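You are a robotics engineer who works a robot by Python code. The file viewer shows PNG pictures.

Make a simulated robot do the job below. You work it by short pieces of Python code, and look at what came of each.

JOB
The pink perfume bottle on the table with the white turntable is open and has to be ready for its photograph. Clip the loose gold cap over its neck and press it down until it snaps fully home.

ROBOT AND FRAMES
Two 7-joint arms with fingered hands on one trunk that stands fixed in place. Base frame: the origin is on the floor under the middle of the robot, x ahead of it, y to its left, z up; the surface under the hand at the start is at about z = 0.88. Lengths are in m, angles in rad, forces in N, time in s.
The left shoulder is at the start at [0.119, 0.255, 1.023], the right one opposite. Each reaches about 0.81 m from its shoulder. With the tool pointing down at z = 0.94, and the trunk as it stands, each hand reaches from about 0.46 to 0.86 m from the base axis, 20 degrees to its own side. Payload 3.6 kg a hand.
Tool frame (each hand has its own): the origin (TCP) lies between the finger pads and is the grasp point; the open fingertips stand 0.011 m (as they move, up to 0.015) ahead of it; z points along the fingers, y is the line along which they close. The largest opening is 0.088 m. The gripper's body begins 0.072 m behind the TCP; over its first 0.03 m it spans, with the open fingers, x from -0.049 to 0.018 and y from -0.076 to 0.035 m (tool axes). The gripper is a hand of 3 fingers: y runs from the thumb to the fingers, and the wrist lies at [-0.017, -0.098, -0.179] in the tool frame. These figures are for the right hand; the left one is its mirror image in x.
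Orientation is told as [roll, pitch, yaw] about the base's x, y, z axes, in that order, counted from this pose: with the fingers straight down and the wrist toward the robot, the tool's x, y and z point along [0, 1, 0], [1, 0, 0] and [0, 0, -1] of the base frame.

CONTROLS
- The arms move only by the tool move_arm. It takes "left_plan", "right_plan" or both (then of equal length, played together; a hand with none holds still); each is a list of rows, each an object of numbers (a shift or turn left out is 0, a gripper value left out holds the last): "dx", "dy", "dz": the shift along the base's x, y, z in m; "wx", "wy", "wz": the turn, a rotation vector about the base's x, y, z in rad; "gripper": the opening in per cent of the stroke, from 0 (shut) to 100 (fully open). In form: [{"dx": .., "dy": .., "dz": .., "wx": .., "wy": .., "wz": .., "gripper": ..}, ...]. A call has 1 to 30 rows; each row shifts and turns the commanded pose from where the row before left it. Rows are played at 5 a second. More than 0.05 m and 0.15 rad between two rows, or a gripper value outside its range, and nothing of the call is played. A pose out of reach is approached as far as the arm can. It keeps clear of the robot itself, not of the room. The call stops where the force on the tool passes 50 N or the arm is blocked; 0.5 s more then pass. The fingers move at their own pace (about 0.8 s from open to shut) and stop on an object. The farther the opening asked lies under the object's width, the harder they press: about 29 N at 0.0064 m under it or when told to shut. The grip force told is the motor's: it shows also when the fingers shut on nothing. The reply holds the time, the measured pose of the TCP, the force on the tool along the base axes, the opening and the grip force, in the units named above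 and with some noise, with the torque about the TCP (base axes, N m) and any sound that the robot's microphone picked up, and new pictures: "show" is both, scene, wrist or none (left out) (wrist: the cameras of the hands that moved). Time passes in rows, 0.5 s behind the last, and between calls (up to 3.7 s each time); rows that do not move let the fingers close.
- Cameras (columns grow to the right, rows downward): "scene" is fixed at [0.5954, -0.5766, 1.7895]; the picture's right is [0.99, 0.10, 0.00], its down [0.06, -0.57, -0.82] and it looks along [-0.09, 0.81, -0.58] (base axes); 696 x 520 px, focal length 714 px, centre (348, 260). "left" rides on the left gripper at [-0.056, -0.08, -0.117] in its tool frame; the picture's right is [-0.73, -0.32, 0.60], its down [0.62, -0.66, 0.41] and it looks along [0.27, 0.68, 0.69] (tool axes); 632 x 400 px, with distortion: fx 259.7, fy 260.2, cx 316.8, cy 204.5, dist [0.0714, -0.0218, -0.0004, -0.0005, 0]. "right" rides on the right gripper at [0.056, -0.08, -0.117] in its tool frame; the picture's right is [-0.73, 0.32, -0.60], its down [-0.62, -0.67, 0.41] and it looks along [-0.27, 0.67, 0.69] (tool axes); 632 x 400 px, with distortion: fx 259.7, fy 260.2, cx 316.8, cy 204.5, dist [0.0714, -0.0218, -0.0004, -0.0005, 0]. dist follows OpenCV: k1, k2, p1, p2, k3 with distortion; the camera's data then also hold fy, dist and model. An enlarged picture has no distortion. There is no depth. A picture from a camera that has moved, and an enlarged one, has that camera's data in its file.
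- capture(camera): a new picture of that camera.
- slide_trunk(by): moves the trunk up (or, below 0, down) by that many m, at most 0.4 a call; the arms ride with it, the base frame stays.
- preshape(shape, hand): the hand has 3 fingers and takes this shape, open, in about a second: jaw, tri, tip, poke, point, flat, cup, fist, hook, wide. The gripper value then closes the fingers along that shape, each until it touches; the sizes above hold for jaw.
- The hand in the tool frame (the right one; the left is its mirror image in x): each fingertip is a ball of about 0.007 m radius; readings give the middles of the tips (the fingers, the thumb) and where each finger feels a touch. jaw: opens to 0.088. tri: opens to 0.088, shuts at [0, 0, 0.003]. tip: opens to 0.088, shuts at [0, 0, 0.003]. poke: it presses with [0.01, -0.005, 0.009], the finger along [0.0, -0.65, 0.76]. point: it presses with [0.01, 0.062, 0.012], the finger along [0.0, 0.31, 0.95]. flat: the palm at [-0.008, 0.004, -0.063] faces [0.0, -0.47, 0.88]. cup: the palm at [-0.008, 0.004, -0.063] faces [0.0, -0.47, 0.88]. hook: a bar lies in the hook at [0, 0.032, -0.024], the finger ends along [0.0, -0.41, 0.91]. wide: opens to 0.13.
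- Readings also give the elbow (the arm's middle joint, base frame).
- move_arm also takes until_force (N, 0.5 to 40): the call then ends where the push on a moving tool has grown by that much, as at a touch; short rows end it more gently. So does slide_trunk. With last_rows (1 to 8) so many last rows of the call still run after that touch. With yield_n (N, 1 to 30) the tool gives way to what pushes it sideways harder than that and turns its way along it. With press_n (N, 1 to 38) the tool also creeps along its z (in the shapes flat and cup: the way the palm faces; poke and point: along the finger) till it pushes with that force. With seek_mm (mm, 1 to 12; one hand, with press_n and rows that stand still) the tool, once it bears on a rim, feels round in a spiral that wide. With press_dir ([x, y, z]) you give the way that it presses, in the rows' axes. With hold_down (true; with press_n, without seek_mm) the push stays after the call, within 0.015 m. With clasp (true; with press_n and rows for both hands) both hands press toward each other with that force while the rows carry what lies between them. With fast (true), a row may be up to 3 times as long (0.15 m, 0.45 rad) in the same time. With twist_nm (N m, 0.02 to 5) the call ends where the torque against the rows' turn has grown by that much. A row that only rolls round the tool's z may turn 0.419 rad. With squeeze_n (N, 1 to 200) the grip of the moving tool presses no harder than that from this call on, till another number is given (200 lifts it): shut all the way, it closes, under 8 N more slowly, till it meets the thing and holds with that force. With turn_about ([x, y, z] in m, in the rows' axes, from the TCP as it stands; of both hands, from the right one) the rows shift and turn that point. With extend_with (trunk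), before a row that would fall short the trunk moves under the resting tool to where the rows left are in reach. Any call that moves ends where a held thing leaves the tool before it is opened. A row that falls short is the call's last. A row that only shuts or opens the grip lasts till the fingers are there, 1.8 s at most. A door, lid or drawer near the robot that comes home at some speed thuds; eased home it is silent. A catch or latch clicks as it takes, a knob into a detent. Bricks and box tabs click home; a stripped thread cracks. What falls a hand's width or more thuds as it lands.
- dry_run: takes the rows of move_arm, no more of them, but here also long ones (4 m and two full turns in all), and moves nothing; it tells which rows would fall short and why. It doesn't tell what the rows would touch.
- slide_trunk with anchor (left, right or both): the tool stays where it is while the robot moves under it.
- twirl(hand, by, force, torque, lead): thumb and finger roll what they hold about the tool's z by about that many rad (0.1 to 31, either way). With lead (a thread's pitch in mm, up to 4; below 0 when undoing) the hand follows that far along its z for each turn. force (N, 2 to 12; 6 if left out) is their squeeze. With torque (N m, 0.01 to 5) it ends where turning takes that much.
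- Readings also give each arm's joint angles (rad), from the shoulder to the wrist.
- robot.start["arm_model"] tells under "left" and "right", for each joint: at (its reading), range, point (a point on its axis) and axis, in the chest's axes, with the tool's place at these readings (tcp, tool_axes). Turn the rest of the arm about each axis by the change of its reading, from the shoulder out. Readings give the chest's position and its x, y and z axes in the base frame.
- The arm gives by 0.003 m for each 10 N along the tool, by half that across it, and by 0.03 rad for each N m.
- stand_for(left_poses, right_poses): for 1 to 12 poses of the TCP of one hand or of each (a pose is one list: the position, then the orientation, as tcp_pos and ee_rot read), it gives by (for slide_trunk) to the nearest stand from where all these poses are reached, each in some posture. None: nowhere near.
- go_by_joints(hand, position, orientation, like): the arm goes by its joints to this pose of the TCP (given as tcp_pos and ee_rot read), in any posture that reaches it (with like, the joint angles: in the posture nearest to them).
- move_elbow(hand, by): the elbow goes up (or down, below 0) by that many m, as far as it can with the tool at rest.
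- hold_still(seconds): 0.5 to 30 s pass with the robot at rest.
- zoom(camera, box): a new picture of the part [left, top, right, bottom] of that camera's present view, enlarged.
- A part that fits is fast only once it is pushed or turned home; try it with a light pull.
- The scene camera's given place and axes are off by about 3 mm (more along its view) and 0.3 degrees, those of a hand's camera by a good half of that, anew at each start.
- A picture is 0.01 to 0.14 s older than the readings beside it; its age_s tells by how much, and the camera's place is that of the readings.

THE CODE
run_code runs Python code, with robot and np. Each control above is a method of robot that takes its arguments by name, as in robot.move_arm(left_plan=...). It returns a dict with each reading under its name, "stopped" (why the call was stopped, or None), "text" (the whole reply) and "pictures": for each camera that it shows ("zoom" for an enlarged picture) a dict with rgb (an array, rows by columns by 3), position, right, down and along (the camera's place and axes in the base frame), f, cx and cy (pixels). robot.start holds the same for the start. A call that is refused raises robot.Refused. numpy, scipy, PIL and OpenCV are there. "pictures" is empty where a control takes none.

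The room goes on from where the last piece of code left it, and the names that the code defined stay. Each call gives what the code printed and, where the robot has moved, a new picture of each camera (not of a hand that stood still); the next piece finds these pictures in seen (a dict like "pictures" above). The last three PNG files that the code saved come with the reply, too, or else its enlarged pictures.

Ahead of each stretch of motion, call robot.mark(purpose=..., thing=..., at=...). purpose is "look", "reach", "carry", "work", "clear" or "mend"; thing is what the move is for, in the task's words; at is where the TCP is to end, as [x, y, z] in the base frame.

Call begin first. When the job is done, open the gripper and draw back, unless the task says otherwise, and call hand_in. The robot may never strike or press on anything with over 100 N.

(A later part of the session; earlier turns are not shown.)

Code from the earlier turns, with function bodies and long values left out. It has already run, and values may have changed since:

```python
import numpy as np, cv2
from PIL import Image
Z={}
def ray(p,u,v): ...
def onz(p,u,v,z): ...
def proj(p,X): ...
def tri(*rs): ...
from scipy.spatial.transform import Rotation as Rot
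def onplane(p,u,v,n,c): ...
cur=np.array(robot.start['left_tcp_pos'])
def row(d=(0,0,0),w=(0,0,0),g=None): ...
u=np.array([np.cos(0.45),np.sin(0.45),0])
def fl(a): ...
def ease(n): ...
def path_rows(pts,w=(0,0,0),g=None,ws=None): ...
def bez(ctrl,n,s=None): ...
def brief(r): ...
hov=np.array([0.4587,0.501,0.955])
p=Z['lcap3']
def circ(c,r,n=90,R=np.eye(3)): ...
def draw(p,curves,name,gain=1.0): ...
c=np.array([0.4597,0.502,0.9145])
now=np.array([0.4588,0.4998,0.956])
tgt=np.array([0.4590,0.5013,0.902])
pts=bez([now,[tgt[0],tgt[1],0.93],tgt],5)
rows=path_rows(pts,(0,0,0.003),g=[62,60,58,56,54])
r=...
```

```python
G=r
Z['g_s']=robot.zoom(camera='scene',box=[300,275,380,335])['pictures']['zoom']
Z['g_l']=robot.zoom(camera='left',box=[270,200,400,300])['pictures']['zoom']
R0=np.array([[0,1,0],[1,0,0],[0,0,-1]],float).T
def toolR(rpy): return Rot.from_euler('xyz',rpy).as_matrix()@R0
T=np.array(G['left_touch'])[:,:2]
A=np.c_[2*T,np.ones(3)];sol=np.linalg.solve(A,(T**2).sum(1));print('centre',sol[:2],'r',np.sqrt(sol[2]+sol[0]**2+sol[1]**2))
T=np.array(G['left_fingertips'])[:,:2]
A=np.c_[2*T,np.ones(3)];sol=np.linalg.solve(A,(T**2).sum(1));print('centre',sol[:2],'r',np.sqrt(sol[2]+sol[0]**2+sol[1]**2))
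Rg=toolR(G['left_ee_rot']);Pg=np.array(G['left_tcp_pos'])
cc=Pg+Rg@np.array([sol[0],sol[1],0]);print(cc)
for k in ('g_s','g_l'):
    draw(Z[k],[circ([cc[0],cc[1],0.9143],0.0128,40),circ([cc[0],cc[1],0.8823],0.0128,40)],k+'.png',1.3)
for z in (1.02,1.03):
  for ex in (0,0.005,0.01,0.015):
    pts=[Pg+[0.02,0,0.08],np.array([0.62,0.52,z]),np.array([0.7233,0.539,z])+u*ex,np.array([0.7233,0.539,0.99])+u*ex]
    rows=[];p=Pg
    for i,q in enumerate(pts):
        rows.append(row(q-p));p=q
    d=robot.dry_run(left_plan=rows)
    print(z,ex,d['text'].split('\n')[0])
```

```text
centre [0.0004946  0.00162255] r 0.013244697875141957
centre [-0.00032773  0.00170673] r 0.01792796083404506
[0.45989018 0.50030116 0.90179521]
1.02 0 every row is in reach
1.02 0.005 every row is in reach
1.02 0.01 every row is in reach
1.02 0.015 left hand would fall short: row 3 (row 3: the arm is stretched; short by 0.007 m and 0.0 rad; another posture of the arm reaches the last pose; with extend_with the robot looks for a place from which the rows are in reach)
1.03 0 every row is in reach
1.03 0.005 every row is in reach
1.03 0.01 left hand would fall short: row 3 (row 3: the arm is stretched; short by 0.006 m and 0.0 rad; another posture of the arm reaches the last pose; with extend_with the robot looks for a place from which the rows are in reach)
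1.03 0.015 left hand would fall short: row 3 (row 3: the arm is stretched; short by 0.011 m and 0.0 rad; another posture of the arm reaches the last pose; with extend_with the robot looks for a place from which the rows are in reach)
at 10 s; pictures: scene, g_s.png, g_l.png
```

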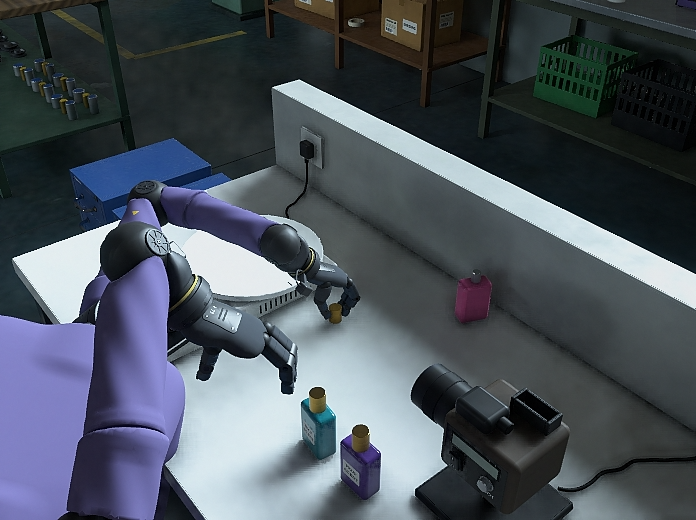

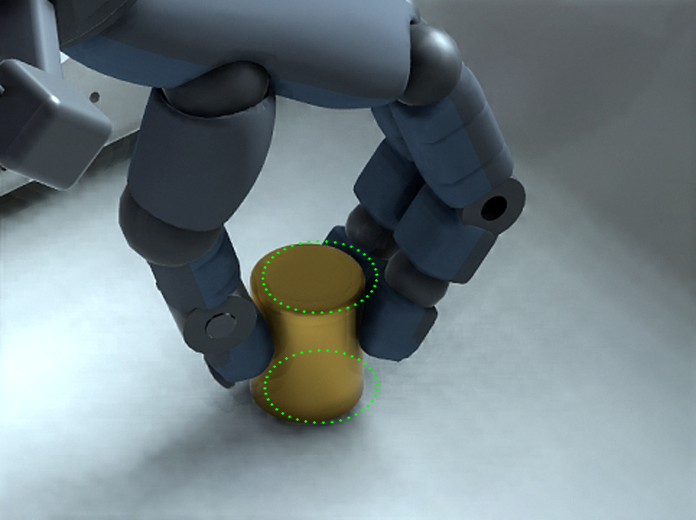

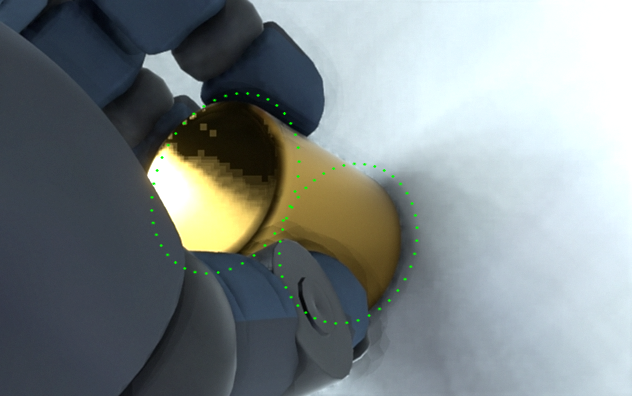

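```python
way=np.array([0.686,0.5405,1.024])
pts=bez([Pg,Pg+[0,0,0.11],[0.56,0.535,1.026],way],13)
print(np.round(np.linalg.norm(np.diff(pts,axis=0),axis=1),3))
rows=path_rows(pts,(0,0,0))+[row()]
d=robot.dry_run(left_plan=rows);print(d['text'])
if 'every row' in d['text']:
    robot.mark(purpose='carry',thing='gold cap',at=[0.725,0.539,1.01])
    r=robot.move_arm(left_plan=rows,show='both')
    print(r['text'])
```

```text
[0.005 0.014 0.02  0.023 0.026 0.028 0.031 0.034 0.034 0.031 0.026 0.017
 0.006]
every row is in reach
left fingertips at the last pose, as now bent (base frame): [[0.705, 0.542, 1.021], [0.694, 0.559, 1.021], [0.673, 0.532, 1.022]]
time: 11.7
left_tcp_pos: [0.4936, 0.5144, 0.99]
left_ee_rot: [-0.003, 0.01, 0.607]
left_wrist_force: [-0.6, 0.1, 0.0]
left_wrist_torque: [-0.04, 0.0, 0.01]
left_gripper_width: 0.0183
left_finger_force: 29.6
left_shape: jaw
left_fingertips: [[-0.0099, 0.0173, 0.0035], [0.0098, 0.0165, 0.003], [-0.0012, -0.0162, 0.0018]]
left_touch: [[-0.0079, 0.0131, 0.0026], [0.0082, 0.0135, 0.0027], [-0.0013, -0.0101, 0.0017]]
left_joint angles: [1.112, 1.414, -0.26, 1.946, 1.124, -1.798, 0.871]
left_elbow: [0.1797, 0.5634, 1.0045]
right_tcp_pos: [0.4138, 0.0199, 1.1878]
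right_ee_rot: [-0.003, 0.002, -0.001]
right_wrist_force: [0.0, -0.7, 0.4]
right_wrist_torque: [-0.03, -0.01, -0.01]
right_gripper_width: 0.0875
right_finger_force: 0.2
right_shape: jaw
right_fingertips: [[0.0096, 0.051, 0.0036], [-0.0105, 0.0508, 0.0027], [0.0001, -0.0508, 0.0011]]
right_joint angles: [2.545, 0.08, -1.131, 1.541, -1.511, 2.018, -1.651]
right_elbow: [0.3469, -0.2527, 1.2374]
left joints allow a turn about the tool's z of: [1.92, -0.349]
the left forearm leant on something, up to 18 N
trunk travel left (down, up): [-0.169, 0.588]
chest position: [0.1019, 0.0, 1.0283]
chest axes: [[0.9655, 0.0, -0.2603], [-0.0001, 1.0, -0.0004], [0.2603, 0.0004, 0.9655]]
stops so far: 1
stopped in row 7 (left hand): the arm was blocked (forearm on something outside); the commanded pose is now the measured one
at 12 s; pictures: scene, left
```

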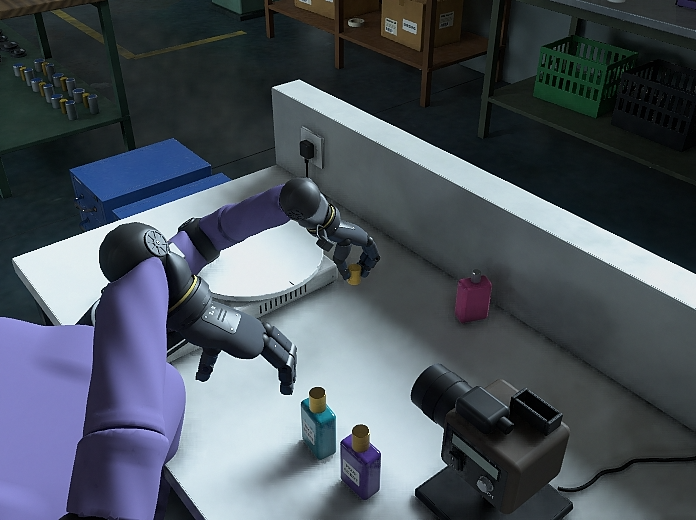

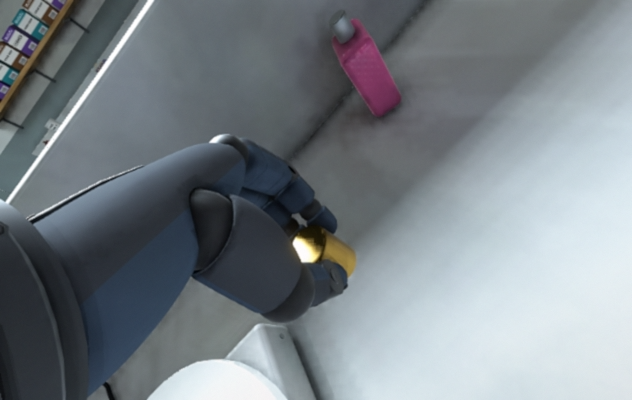

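```python
B=r
Z['tt2']=robot.zoom(camera='scene',box=[160,190,400,370])['pictures']['zoom']
Image.fromarray(Z['tt2']['rgb']).save('tt2.png')
Z['lbot3']=robot.zoom(camera='left',box=[290,0,450,125])['pictures']['zoom']
Image.fromarray(Z['lbot3']['rgb']).save('lbot3.png')
AM=robot.start['arm_model']['left']
def fk(q,rd):
    C=np.array(rd['chest position']);CA=np.array(rd['chest axes']).T
    Rm=np.eye(3);t=np.zeros(3);pts=[]
    for i in range(7):
        p=np.array(AM['point'][i]);a=np.array(AM['axis'][i])
        pts.append(Rm@p+t)
        Ri=Rot.from_rotvec(a/np.linalg.norm(a)*(q[i]-AM['at'][i])).as_matrix()
        t=Rm@(p-Ri@p)+t;Rm=Rm@Ri
    tcp=Rm@np.array(AM['tcp'])+t;ax=Rm@np.array(AM['tool_axes']).T
    return C+CA@tcp,CA@ax,np.array([C+CA@p for p in pts])
for rd in (G,B):
    P,Rr,J=fk(rd['left_joint angles'],rd);print(P,rd['left_tcp_pos'],J[3],rd['left_elbow'],J[5],J[1])
# platter circle
E=np.array([onz(Z['tt'],*uv,0.948) for uv in [(472,175),(440,115),(370,80),(280,71),(180,84),(110,118),(240,308),(330,294),(420,255),(455,222)]])
A=np.c_[2*E[:,:2],np.ones(len(E))];s=np.linalg.lstsq(A,(E[:,:2]**2).sum(1),rcond=None)[0];print('platter',s[:2],np.sqrt(s[2]+s[0]**2+s[1]**2))
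```

```text
[0.45549088 0.49791286 0.90412064] [0.4583, 0.4996, 0.9018] [0.0953441  0.56124066 1.08593391] [0.0947, 0.5623, 1.0859] [0.3652001  0.45661366 1.083054  ] [0.11849564 0.25459431 1.02542153]
[0.48895592 0.51255057 0.99394699] [0.4936, 0.5144, 0.99] [0.17808252 0.56027908 1.00909894] [0.1797, 0.5634, 1.0045] [0.39931684 0.47152646 1.17326325] [0.11735821 0.25320008 1.02462343]
platter [0.26622559 0.62093638] 0.14950886965432664
at 12 s; pictures: tt2.png, lbot3.png
```

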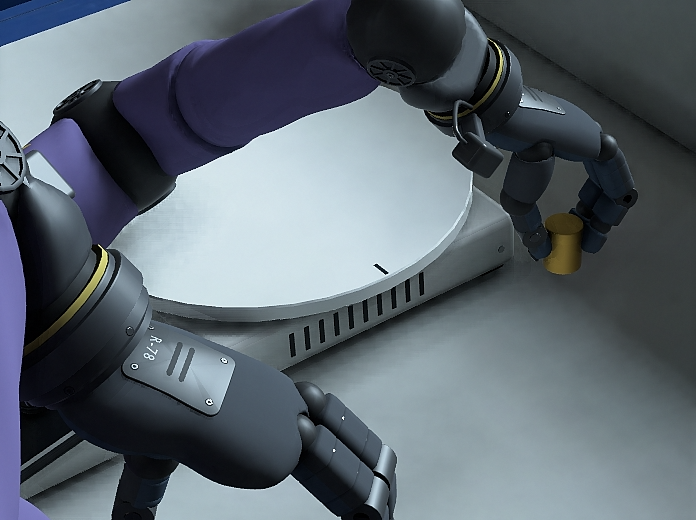

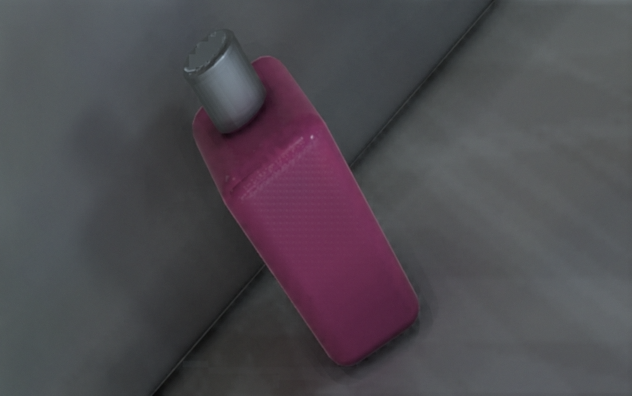

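```python
from scipy.optimize import least_squares
RNG=np.array(AM['range'])
def jac(q,rd):
    P,Rr,J=fk(q,rd);M=np.zeros((6,7))
    for i in range(7):
        qq=np.array(q,float);qq[i]+=1e-5
        P2,R2,_=fk(qq,rd);M[:3,i]=(P2-P)/1e-5;M[3:,i]=Rot.from_matrix(R2@Rr.T).as_rotvec()/1e-5
    return M
def follow(q,pts,rd,sub=4,k=0,qrest=None):
    q=np.array(q,float);P0,Rt,_=fk(q,rd);off=P0-pts[0];out=[]
    for a,b in zip(pts[:-1],pts[1:]):
        for s in range(1,sub+1):
            T=a+(b-a)*s/sub+off
            for it in range(3):
                P,Rr,J=fk(q,rd);M=jac(q,rd)
                e=np.r_[T-P,Rot.from_matrix(Rt@Rr.T).as_rotvec()]
                Mp=M.T@np.linalg.inv(M@M.T+1e-6*np.eye(6))
                q=q+Mp@e
                if k and it==0: q=q+(np.eye(7)-Mp@M)@(k*(qrest-q))
        out.append((q.copy(),fk(q,rd)[2][3],b))
    return out
np.set_printoptions(precision=3,suppress=True,linewidth=160)
pts_old=bez([Pg,Pg+[0,0,0.11],[0.56,0.535,1.026],way],13)
for q,e,b in follow(G['left_joint angles'],pts_old,G): print(q,e,b)
print('first move')
pp=bez([cur,[hov[0],hov[1],1.09],hov],11)
def swivel(q,rd,dirn,n=40,step=0.08):
    q=np.array(q,float);Pt,Rt,J=fk(q,rd);out=[];prev=None
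    for i in range(n):
        M=jac(q,rd);v=np.linalg.svd(M)[2][-1]
        if prev is None:
            if (fk(q+1e-3*v,rd)[2][3][2]-fk(q,rd)[2][3][2])*dirn<0: v=-v
        elif v@prev<0: v=-v
        prev=v;q=q+step*v
        for it in range(3):
            P,Rr,J=fk(q,rd);M=jac(q,rd);q=q+np.linalg.pinv(M)@np.r_[Pt-P,Rot.from_matrix(Rt@Rr.T).as_rotvec()]
        out.append((q.copy(),fk(q,rd)[2][3]))
    return out
sw=swivel(B['left_joint angles'],B,1,n=40)
for q,e in sw[::2]: print(q,e)
```

```text
[ 0.993  1.82  -0.632  2.199  1.204 -1.266  1.167] [0.095 0.561 1.086] [0.458 0.5   0.907]
[ 1.003  1.808 -0.585  2.182  1.235 -1.311  1.137] [0.097 0.562 1.084] [0.46  0.5   0.922]
[ 1.009  1.769 -0.507  2.146  1.264 -1.39   1.092] [0.105 0.563 1.077] [0.464 0.501 0.941]
[ 1.009  1.674 -0.393  2.084  1.257 -1.519  1.029] [0.124 0.566 1.059] [0.473 0.504 0.963]
[ 1.069  1.48  -0.289  1.995  1.162 -1.725  0.926] [0.164 0.565 1.02 ] [0.489 0.509 0.982]
[ 1.235  1.31  -0.33   1.882  1.04  -1.862  0.816] [0.208 0.554 0.998] [0.511 0.515 0.998]
[ 1.377  1.191 -0.402  1.746  0.934 -1.904  0.723] [0.244 0.54  0.994] [0.54  0.521 1.01 ]
[ 1.491  1.089 -0.471  1.593  0.839 -1.893  0.64 ] [0.274 0.525 0.998] [0.572 0.528 1.018]
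[ 1.585  0.996 -0.531  1.428  0.758 -1.85   0.568] [0.301 0.509 1.006] [0.605 0.533 1.022]
[ 1.665  0.91  -0.581  1.259  0.692 -1.79   0.507] [0.324 0.491 1.016] [0.636 0.537 1.024]
[ 1.732  0.836 -0.619  1.101  0.643 -1.726  0.458] [0.342 0.475 1.028] [0.662 0.539 1.024]
[ 1.781  0.781 -0.643  0.979  0.612 -1.674  0.423] [0.353 0.462 1.038] [0.68  0.54  1.024]
[ 1.8    0.76  -0.651  0.931  0.601 -1.653  0.41 ] [0.357 0.457 1.042] [0.686 0.54  1.024]
first move
[ 1.154  1.435 -0.318  1.946  1.14  -1.777  0.881] [0.175 0.561 1.014]
[ 1.249  1.464 -0.436  1.946  1.163 -1.746  0.895] [0.17  0.562 1.022]
[ 1.351  1.482 -0.554  1.946  1.178 -1.726  0.904] [0.167 0.563 1.027]
[ 1.458  1.495 -0.671  1.946  1.189 -1.711  0.91 ] [0.165 0.563 1.031]
[ 1.566  1.503 -0.788  1.946  1.197 -1.699  0.915] [0.163 0.563 1.034]
[ 1.675  1.51  -0.904  1.946  1.204 -1.69   0.918] [0.162 0.563 1.036]
[ 1.785  1.514 -1.02   1.946  1.21  -1.682  0.921] [0.16  0.563 1.038]
[ 1.895  1.518 -1.135  1.946  1.214 -1.675  0.924] [0.159 0.563 1.04 ]
[ 2.006  1.52  -1.25   1.946  1.219 -1.669  0.926] [0.159 0.563 1.041]
[ 2.117  1.521 -1.365  1.946  1.223 -1.663  0.928] [0.158 0.563 1.043]
[ 2.228  1.522 -1.48   1.946  1.226 -1.657  0.93 ] [0.157 0.563 1.044]
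[ 2.339  1.522 -1.595  1.946  1.23  -1.652  0.932] [0.156 0.563 1.046]
[ 2.45   1.522 -1.71   1.946  1.234 -1.646  0.934] [0.156 0.563 1.047]
[ 2.561  1.521 -1.825  1.946  1.237 -1.641  0.936] [0.155 0.563 1.049]
[ 2.672  1.519 -1.941  1.946  1.241 -1.635  0.938] [0.154 0.563 1.05 ]
[ 2.782  1.517 -2.056  1.946  1.246 -1.628  0.941] [0.153 0.563 1.052]
[ 2.893  1.513 -2.171  1.946  1.251 -1.621  0.943] [0.152 0.563 1.054]
[ 3.002  1.508 -2.287  1.946  1.256 -1.613  0.946] [0.151 0.563 1.056]
[ 3.111  1.501 -2.404  1.946  1.263 -1.602  0.949] [0.15  0.563 1.058]
[ 3.219  1.491 -2.521  1.946  1.271 -1.589  0.953] [0.148 0.563 1.062]
at 12 s; pictures: none, as the robot has not moved
```

```python
Pb=np.array(B['left_tcp_pos'])
pts2=bez([Pb,Pb+[0.05,0.012,0.03],[0.62,0.538,1.025],way],10)
for i in (8,14,20,26):
    print('start',sw[i][0],sw[i][1])
    o=follow(sw[i][0],np.vstack([pts2,[0.726,0.539,1.02],[0.726,0.539,0.992]]),B)
    for q,e,b in o[1::2]: print('   ',q,e,b)
```

```text
start [ 1.566  1.503 -0.788  1.946  1.197 -1.699  0.915] [0.163 0.563 1.034]
    [ 1.594  1.431 -0.779  1.869  1.157 -1.737  0.873] [0.184 0.559 1.03 ] [0.51  0.518 0.999]
    [ 1.671  1.262 -0.792  1.664  1.044 -1.778  0.768] [0.234 0.544 1.027] [0.555 0.527 1.013]
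    [ 1.771  1.068 -0.839  1.371  0.914 -1.74   0.641] [0.288 0.516 1.034] [0.614 0.535 1.022]
    [ 1.86   0.899 -0.886  1.069  0.823 -1.649  0.532] [0.329 0.483 1.049] [0.665 0.539 1.024]
    [ 1.902  0.82  -0.906  0.916  0.791 -1.595  0.482] [0.345 0.466 1.059] [0.686 0.54  1.024]
    [ 1.918  0.679 -0.931  0.632  0.752 -1.431  0.413] [0.372 0.431 1.064] [0.726 0.539 0.992]
start [ 1.895  1.518 -1.135  1.946  1.214 -1.675  0.924] [0.159 0.563 1.04 ]
    [ 1.907  1.459 -1.129  1.869  1.194 -1.689  0.893] [0.177 0.56  1.042] [0.51  0.518 0.999]
    [ 1.934  1.313 -1.132  1.664  1.132 -1.693  0.813] [0.22  0.548 1.048] [0.555 0.527 1.013]
    [ 1.967  1.126 -1.153  1.371  1.054 -1.645  0.705] [0.273 0.523 1.058] [0.614 0.535 1.022]
    [ 2.001  0.95  -1.176  1.069  0.998 -1.565  0.598] [0.316 0.491 1.07 ] [0.665 0.539 1.024]
    [ 2.02   0.865 -1.186  0.916  0.979 -1.519  0.544] [0.334 0.473 1.077] [0.686 0.54  1.024]
    [ 1.996  0.712 -1.199  0.633  0.96  -1.376  0.462] [0.366 0.437 1.077] [0.726 0.539 0.992]
start [ 2.228  1.522 -1.48   1.946  1.226 -1.657  0.93 ] [0.157 0.563 1.044]
    [ 2.23   1.469 -1.479  1.869  1.221 -1.654  0.907] [0.172 0.561 1.051] [0.51  0.518 0.999]
    [ 2.225  1.333 -1.486  1.664  1.202 -1.62   0.844] [0.21  0.55  1.066] [0.555 0.527 1.013]
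    [ 2.204  1.151 -1.501  1.371  1.182 -1.546  0.754] [0.26  0.526 1.083] [0.614 0.535 1.022]
    [ 2.18   0.974 -1.51   1.069  1.177 -1.464  0.651] [0.304 0.495 1.095] [0.665 0.539 1.024]
    [ 2.17   0.887 -1.511  0.916  1.18  -1.426  0.594] [0.324 0.477 1.099] [0.686 0.54  1.024]
    [ 2.095  0.729 -1.509  0.633  1.193 -1.303  0.503] [0.36  0.439 1.092] [0.726 0.539 0.992]
start [ 2.561  1.521 -1.825  1.946  1.237 -1.641  0.936] [0.155 0.563 1.049]
    [ 2.554  1.466 -1.829  1.869  1.246 -1.62   0.918] [0.168 0.561 1.059] [0.51  0.518 0.999]
    [ 2.52   1.326 -1.843  1.664  1.266 -1.548  0.869] [0.202 0.549 1.084] [0.555 0.527 1.013]
    [ 2.447  1.14  -1.854  1.371  1.304 -1.443  0.789] [0.249 0.525 1.108] [0.614 0.535 1.022]
    [ 2.364  0.962 -1.849  1.069  1.354 -1.356  0.685] [0.295 0.493 1.12 ] [0.665 0.539 1.024]
    [ 2.324  0.877 -1.841  0.917  1.38  -1.324  0.625] [0.316 0.475 1.123] [0.686 0.54  1.024]
    [ 2.196  0.722 -1.821  0.633  1.429 -1.223  0.525] [0.356 0.438 1.108] [0.726 0.539 0.992]
at 12 s; pictures: none, as the robot has not moved
```

```python
robot.mark(purpose='mend',thing='forearm off the turntable',at=fl(Pb))
r=robot.move_elbow(hand='left',by=0.038)
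print(r['text'])
B2=r
Pb=np.array(r['left_tcp_pos'])
pts2=bez([Pb,Pb+[0.05,0.012,0.03],[0.62,0.538,1.025],way],10)
o=follow(r['left_joint angles'],np.vstack([pts2,[0.726,0.539,1.02],[0.726,0.539,0.992]]),r)
for q,e,b in o: print('   ',q,e,b)
```

```text
time: 14.0
left_tcp_pos: [0.4951, 0.5152, 0.9902]
left_ee_rot: [-0.005, 0.005, 0.607]
left_wrist_force: [0.3, 0.3, 0.4]
left_wrist_torque: [0.02, 0.04, 0.01]
left_gripper_width: 0.0178
left_finger_force: 29.5
left_shape: jaw
left_fingertips: [[-0.0099, 0.0173, 0.0035], [0.0098, 0.0165, 0.003], [-0.0012, -0.0162, 0.0018]]
left_touch: [[-0.0075, 0.0132, 0.0034], [0.0082, 0.0125, 0.0028], [-0.0014, -0.0111, 0.0019]]
left_joint angles: [1.487, 1.504, -0.752, 1.951, 1.183, -1.669, 0.927]
left_elbow: [0.1574, 0.5645, 1.0394]
right_tcp_pos: [0.4139, 0.0211, 1.1891]
right_ee_rot: [-0.002, 0.0, -0.001]
right_wrist_force: [-0.9, 0.5, -0.6]
right_wrist_torque: [0.0, 0.01, 0.01]
right_gripper_width: 0.0875
right_finger_force: 0.1
right_shape: jaw
right_fingertips: [[0.0096, 0.051, 0.0036], [-0.0105, 0.0508, 0.0027], [0.0001, -0.0508, 0.0011]]
right_joint angles: [2.522, 0.089, -1.143, 1.569, -1.515, 2.002, -1.639]
right_elbow: [0.3462, -0.2547, 1.2465]
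the left forearm leant on something, up to 10 N
trunk travel left (down, up): [-0.179, 0.578]
chest position: [0.1006, 0.0035, 1.037]
chest axes: [[0.9682, -0.0004, -0.2503], [0.0, 1.0, -0.0016], [0.2503, 0.0016, 0.9682]]
stops so far: 1
    [ 1.495  1.484 -0.748  1.931  1.173 -1.681  0.915] [0.167 0.566 1.038] [0.499 0.516 0.993]
    [ 1.518  1.429 -0.743  1.875  1.142 -1.711  0.883] [0.183 0.563 1.035] [0.511 0.519 0.999]
    [ 1.556  1.35  -0.743  1.786  1.092 -1.742  0.834] [0.206 0.557 1.031] [0.531 0.523 1.006]
    [ 1.605  1.257 -0.755  1.671  1.028 -1.76   0.775] [0.233 0.547 1.029] [0.556 0.527 1.013]
    [ 1.66   1.159 -0.778  1.533  0.96  -1.755  0.711] [0.261 0.535 1.031] [0.585 0.531 1.019]
    [ 1.714  1.063 -0.805  1.382  0.897 -1.728  0.647] [0.287 0.519 1.035] [0.614 0.535 1.022]
    [ 1.765  0.973 -0.832  1.227  0.844 -1.686  0.589] [0.31  0.503 1.042] [0.642 0.538 1.024]
    [ 1.809  0.896 -0.854  1.084  0.805 -1.639  0.539] [0.328 0.487 1.05 ] [0.665 0.539 1.024]
    [ 1.842  0.84  -0.869  0.975  0.781 -1.601  0.503] [0.34  0.474 1.057] [0.68  0.54  1.024]
    [ 1.854  0.819 -0.874  0.932  0.772 -1.585  0.489] [0.345 0.469 1.06 ] [0.686 0.54  1.024]
    [ 1.969  0.623 -0.913  0.521  0.715 -1.423  0.363] [0.378 0.42  1.09 ] [0.726 0.539 1.02 ]
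    [ 1.876  0.678 -0.901  0.647  0.731 -1.421  0.421] [0.372 0.435 1.065] [0.726 0.539 0.992]
at 14 s; pictures: scene
```

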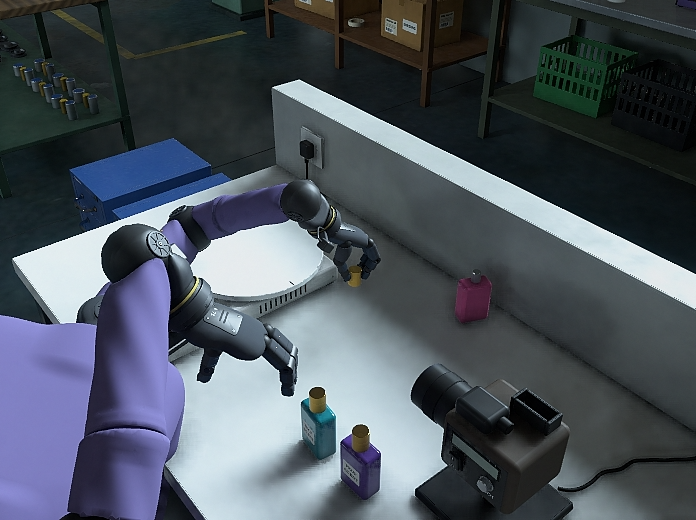

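```python
def clear(o):
    m=[]
    for q,e,b in o:
        dr=max(0,np.hypot(e[0]-0.266,e[1]-0.621)-0.15)
        m.append(np.hypot(dr,e[2]-0.948))
    return np.array(m)
print('contact at',clear([(None,np.array(B['left_elbow']),None)]))
for name,ctrl in dict(a=[Pb,Pb+[0.05,0.012,0.03],[0.62,0.538,1.025],way],
                      b=[Pb,Pb+[0.07,0.0,0.0],[0.62,0.538,1.025],way],
                      c=[Pb,Pb+[0.09,0.0,-0.005],[0.64,0.535,1.02],way],
                      d=[Pb,Pb+[0.07,-0.03,0.0],[0.63,0.52,1.02],way]).items():
    o=follow(B2['left_joint angles'],bez(ctrl,10),B2)
    print(name,clear(o),o[-1][1])
```

```text
contact at [0.056]
a [0.09  0.087 0.083 0.081 0.083 0.087 0.094 0.102 0.11  0.114] [0.345 0.469 1.06 ]
b [0.09  0.085 0.08  0.077 0.079 0.085 0.093 0.102 0.11  0.114] [0.345 0.47  1.06 ]
c [0.089 0.083 0.077 0.075 0.078 0.086 0.095 0.103 0.111 0.114] [0.345 0.47  1.06 ]
d [0.089 0.084 0.078 0.076 0.078 0.084 0.092 0.102 0.11  0.114] [0.344 0.47  1.06 ]
at 14 s; pictures: none, as the robot has not moved
```

```python
way=np.array([0.686,0.5405,1.022])
pts=bez([Pb,Pb+[0.035,0.012,0.04],[0.61,0.54,1.032],way],11)
print(clear(follow(B2['left_joint angles'],pts,B2)))
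rows=path_rows(pts,(0.003,-0.003,0))+[row()]
d=robot.dry_run(left_plan=rows);print(d['text'])
if 'every row' in d['text']:
    robot.mark(purpose='carry',thing='gold cap',at=[0.725,0.539,1.01])
    r=robot.move_arm(left_plan=rows,show='both')
    print(r['text'])
```

```text
[0.091 0.088 0.086 0.083 0.083 0.086 0.09  0.096 0.102 0.109 0.112]
every row is in reach
left fingertips at the last pose, as now bent (base frame): [[0.705, 0.541, 1.016], [0.693, 0.558, 1.016], [0.672, 0.53, 1.017]]
time: 16.7
left_tcp_pos: [0.6855, 0.5406, 1.0204]
left_ee_rot: [-0.003, 0.003, 0.607]
left_wrist_force: [0.0, 0.2, 0.9]
left_wrist_torque: [0.0, 0.06, -0.02]
left_gripper_width: 0.0179
left_finger_force: 29.8
left_shape: jaw
left_fingertips: [[-0.0096, 0.0159, 0.0029], [0.0098, 0.0165, 0.003], [-0.0005, -0.0158, 0.0018]]
left_touch: [[-0.007, 0.0133, 0.0032], [0.0083, 0.0131, 0.0032], [-0.0008, -0.0101, 0.002]]
left_joint angles: [1.829, 0.817, -0.831, 0.946, 0.742, -1.593, 0.482]
left_elbow: [0.3446, 0.4668, 1.0567]
right_tcp_pos: [0.4129, 0.022, 1.1868]
right_ee_rot: [-0.003, 0.002, -0.001]
right_wrist_force: [0.1, -0.1, -0.4]
right_wrist_torque: [0.0, -0.04, -0.01]
right_gripper_width: 0.0875
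right_finger_force: 0.1
right_shape: jaw
right_fingertips: [[0.0096, 0.051, 0.0036], [-0.0105, 0.0508, 0.0027], [0.0001, -0.0508, 0.0011]]
right_joint angles: [2.52, 0.089, -1.145, 1.571, -1.515, 2.002, -1.637]
right_elbow: [0.3467, -0.2581, 1.2446]
left joints allow a turn about the tool's z of: [0.873, -0.873]
trunk travel left (down, up): [-0.179, 0.578]
chest position: [0.1, 0.0016, 1.0364]
chest axes: [[0.968, -0.0003, -0.2508], [0.0, 1.0, -0.0013], [0.2508, 0.0013, 0.968]]
stops so far: 1
at 17 s; pictures: scene, left
```

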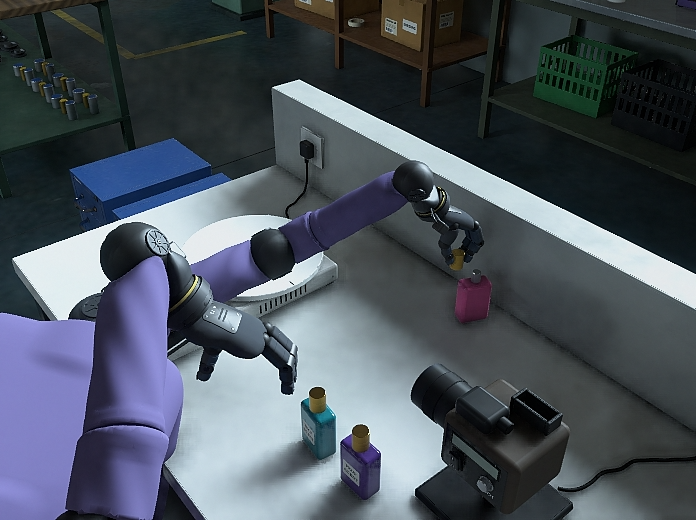

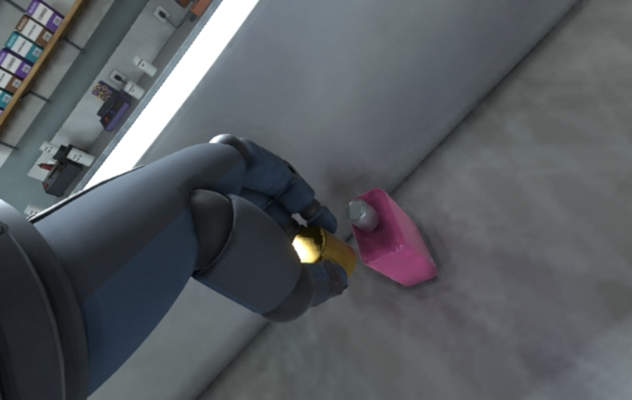

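```python
W=r
Z['w_s']=robot.zoom(camera='scene',box=[425,235,510,300])['pictures']['zoom']
Z['w_l']=robot.zoom(camera='left',box=[280,185,420,295])['pictures']['zoom']
for k in ('w_s','w_l'):
    print({a:b for a,b in Z[k].items() if a!='rgb'})
    im=Z[k]['rgb'].astype(float)/255
    im=(np.clip(im**0.6*1.1,0,1)*255).astype(np.uint8)
    Image.fromarray(im).resize((im.shape[1]*2,im.shape[0]*2),Image.BICUBIC).save(k+'.png')
```

```text
{'position': array([ 0.595, -0.577,  1.79 ]), 'right': array([0.995, 0.105, 0.   ]), 'down': array([ 0.06 , -0.572, -0.818]), 'along': array([-0.086,  0.813, -0.576]), 'f': 5714.8, 'cx': -608.0, 'cy': 200.0, 'age_s': 0.105}
{'position': array([0.652, 0.45 , 1.137]), 'right': array([ 0.156, -0.788, -0.596]), 'down': array([-0.903,  0.131, -0.409]), 'along': array([ 0.401,  0.602, -0.691]), 'f': 943.4, 'cx': 197.0, 'cy': 70.4, 'age_s': 0.114}
at 17 s; pictures: w_s.png, w_l.png
```

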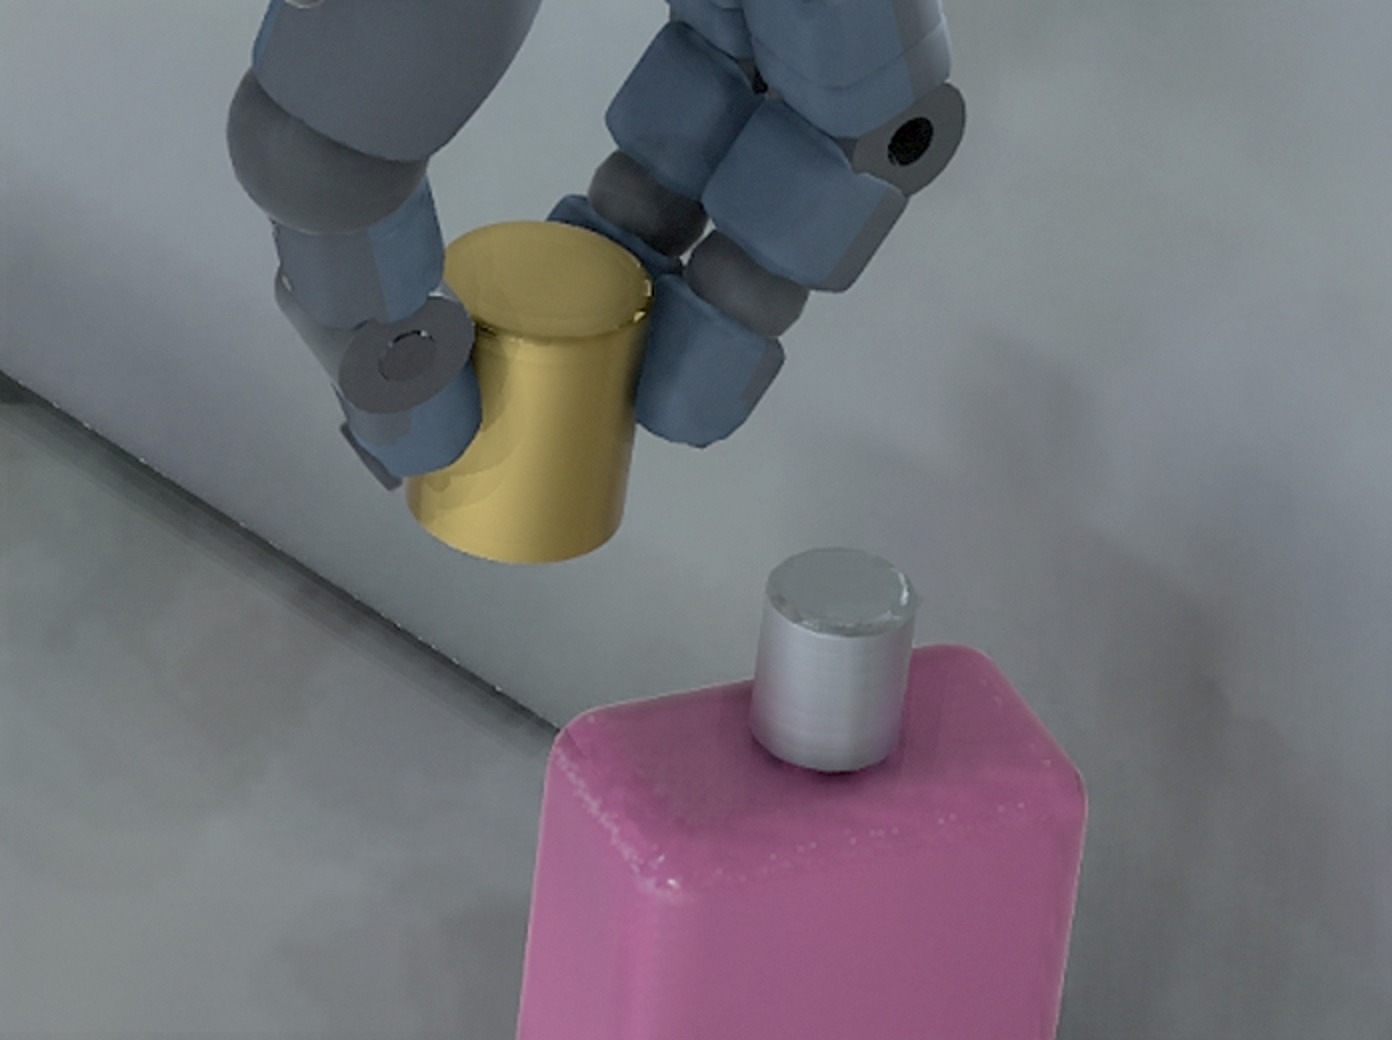

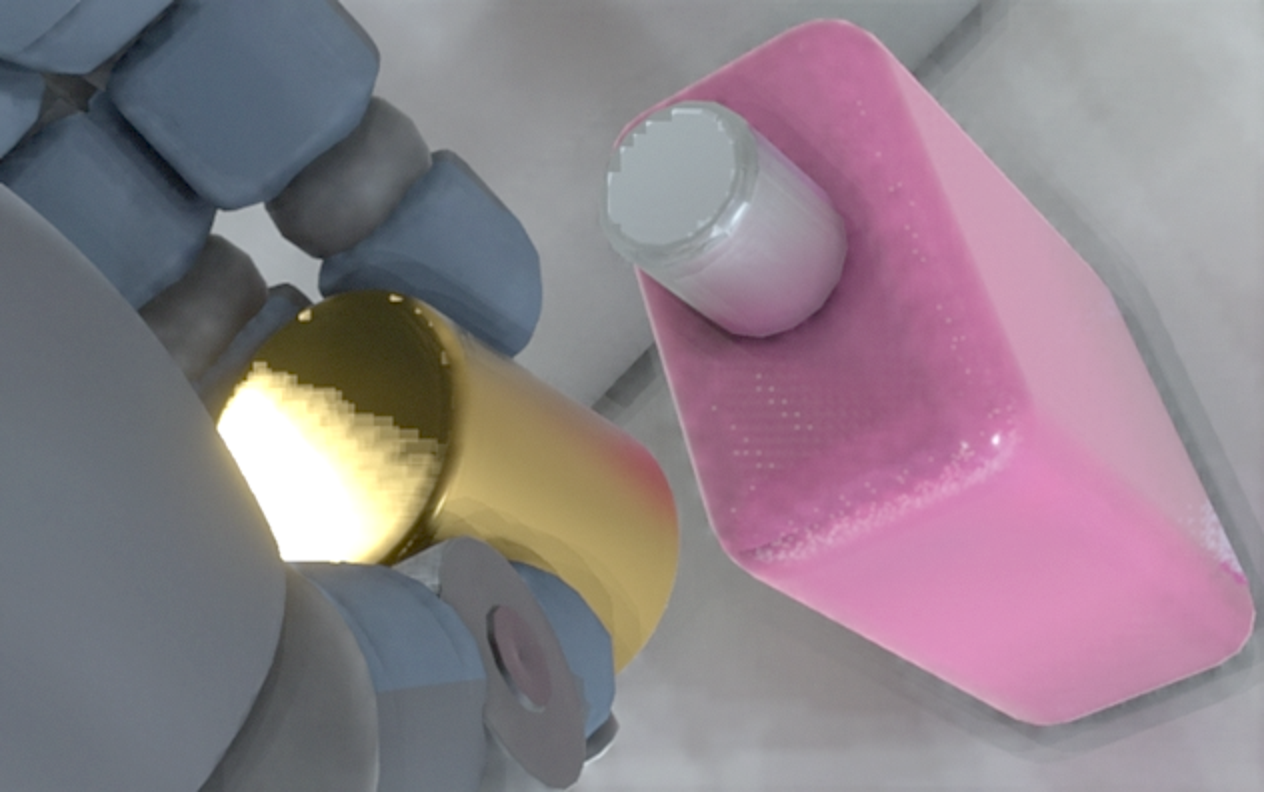

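```python
from scipy.spatial import ConvexHull
def cyl_pts(base,axis,r,h,fil=0.001,n=72):
    axis=np.array(axis,float);axis/=np.linalg.norm(axis)
    a=np.cross([0,1,0],axis);a/=np.linalg.norm(a);b=np.cross(axis,a);R=np.stack([a,b,axis],1)
    rings=[(r,0),(r,h-fil),(r-fil*0.3,h-fil*0.3),(r-fil,h)]
    return np.vstack([circ(np.array(base)+axis*z,rr,n,R) for rr,z in rings])
def sdist(p,X,uv):
    q=proj(p,X);H=ConvexHull(q);return (np.array(uv)@H.equations[:,:2].T+H.equations[:,2]).max(1)
h2=lambda L:(np.array(L,float)+0.5)/2-0.5
capS=h2([(447,246),(480,228),(530,220),(580,228),(620,246),(645,270),(653,292),(633,440),(627,500),(618,525),(590,549),(560,560),(525,563),(480,556),(440,539),(415,517),(406,490)])
neckS=h2([(767,580),(790,557),(835,547),(880,555),(908,575),(917,600),(911,655),(903,720),(890,752),(860,768),(830,771),(790,763),(760,742),(752,715),(758,650)])
capL=h2([(220,420),(250,365),(290,322),(330,297),(370,290),(410,298),(470,333),(550,385),(630,436),(660,465),(677,510),(678,550),(668,595),(645,640),(620,670)])
neckL=h2([(602,205),(610,160),(635,125),(670,103),(700,100),(730,110),(780,152),(825,192),(846,235),(838,280),(805,320),(765,336),(730,331),(680,297),(630,260),(608,235)])
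def shifted(p,d):
    q=dict(p);q['position']=np.array(p['position'])+d;return q
def unpack(x):
    return cyl_pts(x[0:3],[x[3],x[4],1],x[5],x[6],0.0015),cyl_pts(x[7:10],[0,0,1],x[10],x[11],0.001),shifted(Z['w_s'],x[12:15])
def res(x):
    C,N,s=unpack(x)
    return np.r_[sdist(s,C,capS),sdist(s,N,neckS),sdist(Z['w_l'],C,capL),sdist(Z['w_l'],N,neckL),x[12:15]/0.004]
x0=np.array([0.686,0.541,1.0,0,0,0.0128,0.032,0.725,0.539,0.972,0.009,0.019,0.003,0,0])
f=least_squares(res,x0,x_scale=[1e-3]*3+[0.03]*2+[1e-3]*10,diff_step=None)
np.set_printoptions(precision=4)
print(f.x,np.sqrt(np.mean(f.fun**2)))
print('sd',np.sqrt(np.diag(np.linalg.inv(f.jac.T@f.jac)))*0.7)
def overlay(p,Xs,name,k=2):
    im=p['rgb'].astype(float)/255
    im=(np.clip(im**0.6*1.1,0,1)*255).astype(np.uint8)
    im=np.array(Image.fromarray(im).resize((im.shape[1]*k,im.shape[0]*k),Image.BICUBIC))
    for X in Xs:
        q=(proj(p,X)+0.5)*k-0.5;H=ConvexHull(q)
        cv2.polylines(im,[np.round(q[H.vertices]*16).astype(np.int32)],True,(0,255,0),1,cv2.LINE_AA,4)
    Image.fromarray(im).save(name)
C,N,s=unpack(f.x)
overlay(s,[C,N],'o_s.png');overlay(Z['w_l'],[C,N],'o_l.png')
print('rim->neck top',f.x[7:10]+[0,0,f.x[11]]-f.x[0:3])
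```

```text
[0.6877 0.544  0.9984 0.0261 0.0102 0.0129 0.0321 0.727  0.5399 0.9709 0.0089 0.0205 0.0035 0.0003 0.0008] 0.48214227728326864
sd [0.0002 0.0004 0.0006 0.0057 0.0122 0.0001 0.0002 0.0003 0.0003 0.0006 0.0001 0.0002 0.0002 0.0024 0.0015]
rim->neck top [ 0.0393 -0.0041 -0.007 ]
at 17 s; pictures: o_s.png, o_l.png
```

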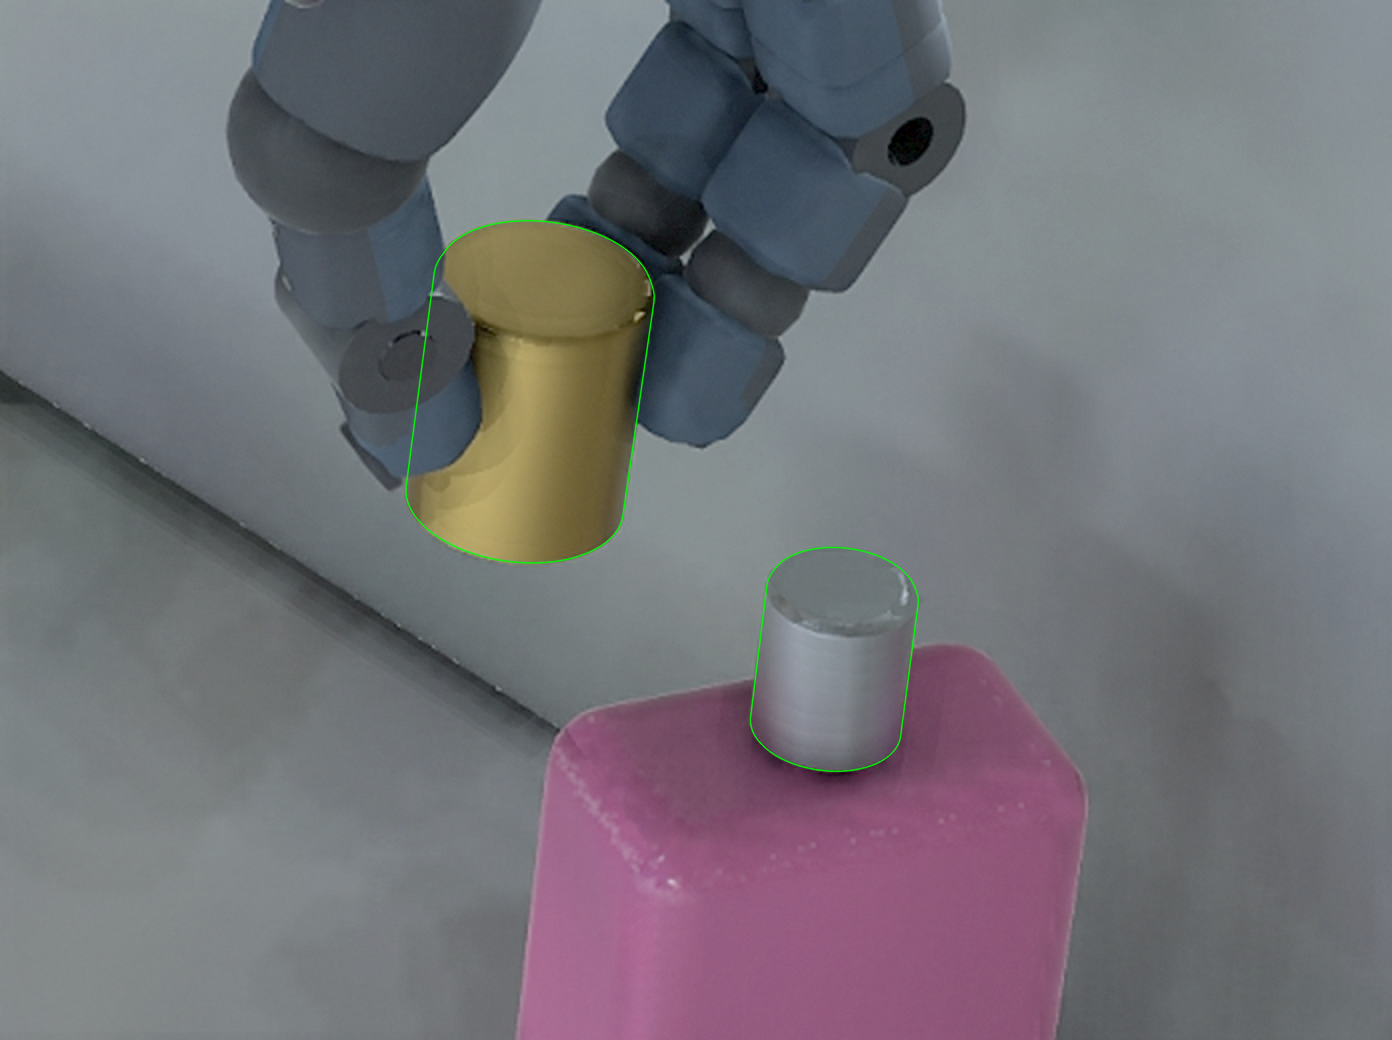

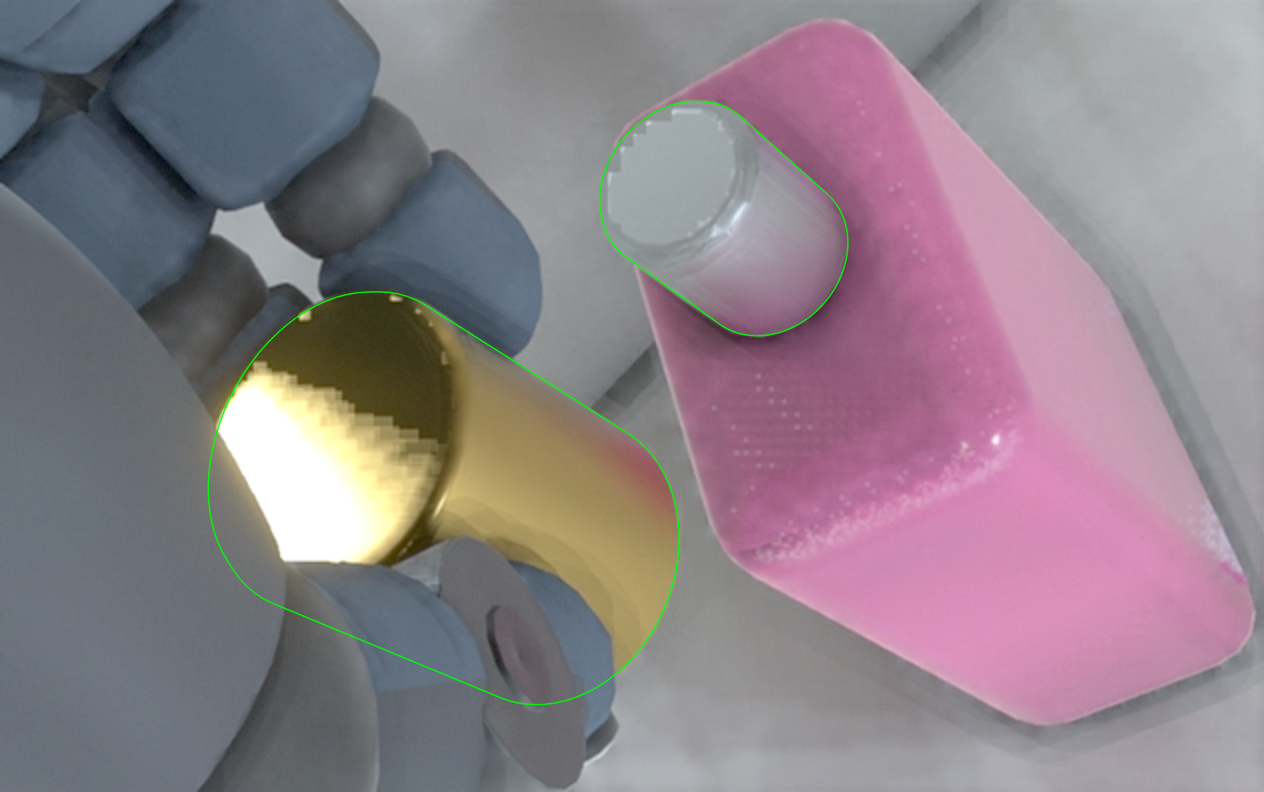

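```python
D=np.array([0.0388,-0.0043,-0.003])
pts=bez([[0,0,0],[D[0]*0.6,D[1]*0.6,0.001],D],5)
rows=path_rows(pts,(0.008,-0.024,0))+[row(),row()]
d=robot.dry_run(left_plan=rows);print(d['text'])
if 'every row' in d['text']:
    robot.mark(purpose='carry',thing='gold cap',at=fl(np.array(W['left_tcp_pos'])+D))
    r=robot.move_arm(left_plan=rows)
    brief(r);H=r
    Z['h_s']=robot.zoom(camera='scene',box=[435,235,520,300])['pictures']['zoom']
    Z['h_l']=robot.zoom(camera='left',box=[280,205,420,315])['pictures']['zoom']
    for k in ('h_s','h_l'):
        overlay(Z[k],[],k+'.png')
```

```text
every row is in reach
left fingertips at the last pose, as now bent (base frame): [[0.743, 0.536, 1.014], [0.732, 0.553, 1.013], [0.711, 0.526, 1.014]]
stopped None
time 18.8
left_tcp_pos [0.7248, 0.536, 1.0156]
left_ee_rot [-0.008, -0.021, 0.608]
left_wrist_force [0.0, -1.5, -0.1]
left_wrist_torque [-0.01, 0.03, -0.01]
left_gripper_width 0.0179
left_finger_force 28.8
left_fingertips [[-0.0096, 0.0159, 0.0029], [0.009, 0.0164, 0.0033], [-0.0005, -0.0158, 0.0018]]
left_joint angles [1.899, 0.674, -0.853, 0.67, 0.681, -1.456, 0.415]
left_elbow [0.3698, 0.4279, 1.0723]
chest position [0.1001, 0.0015, 1.0364]
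at 19 s; pictures: scene, left, h_s.png, h_l.png
```

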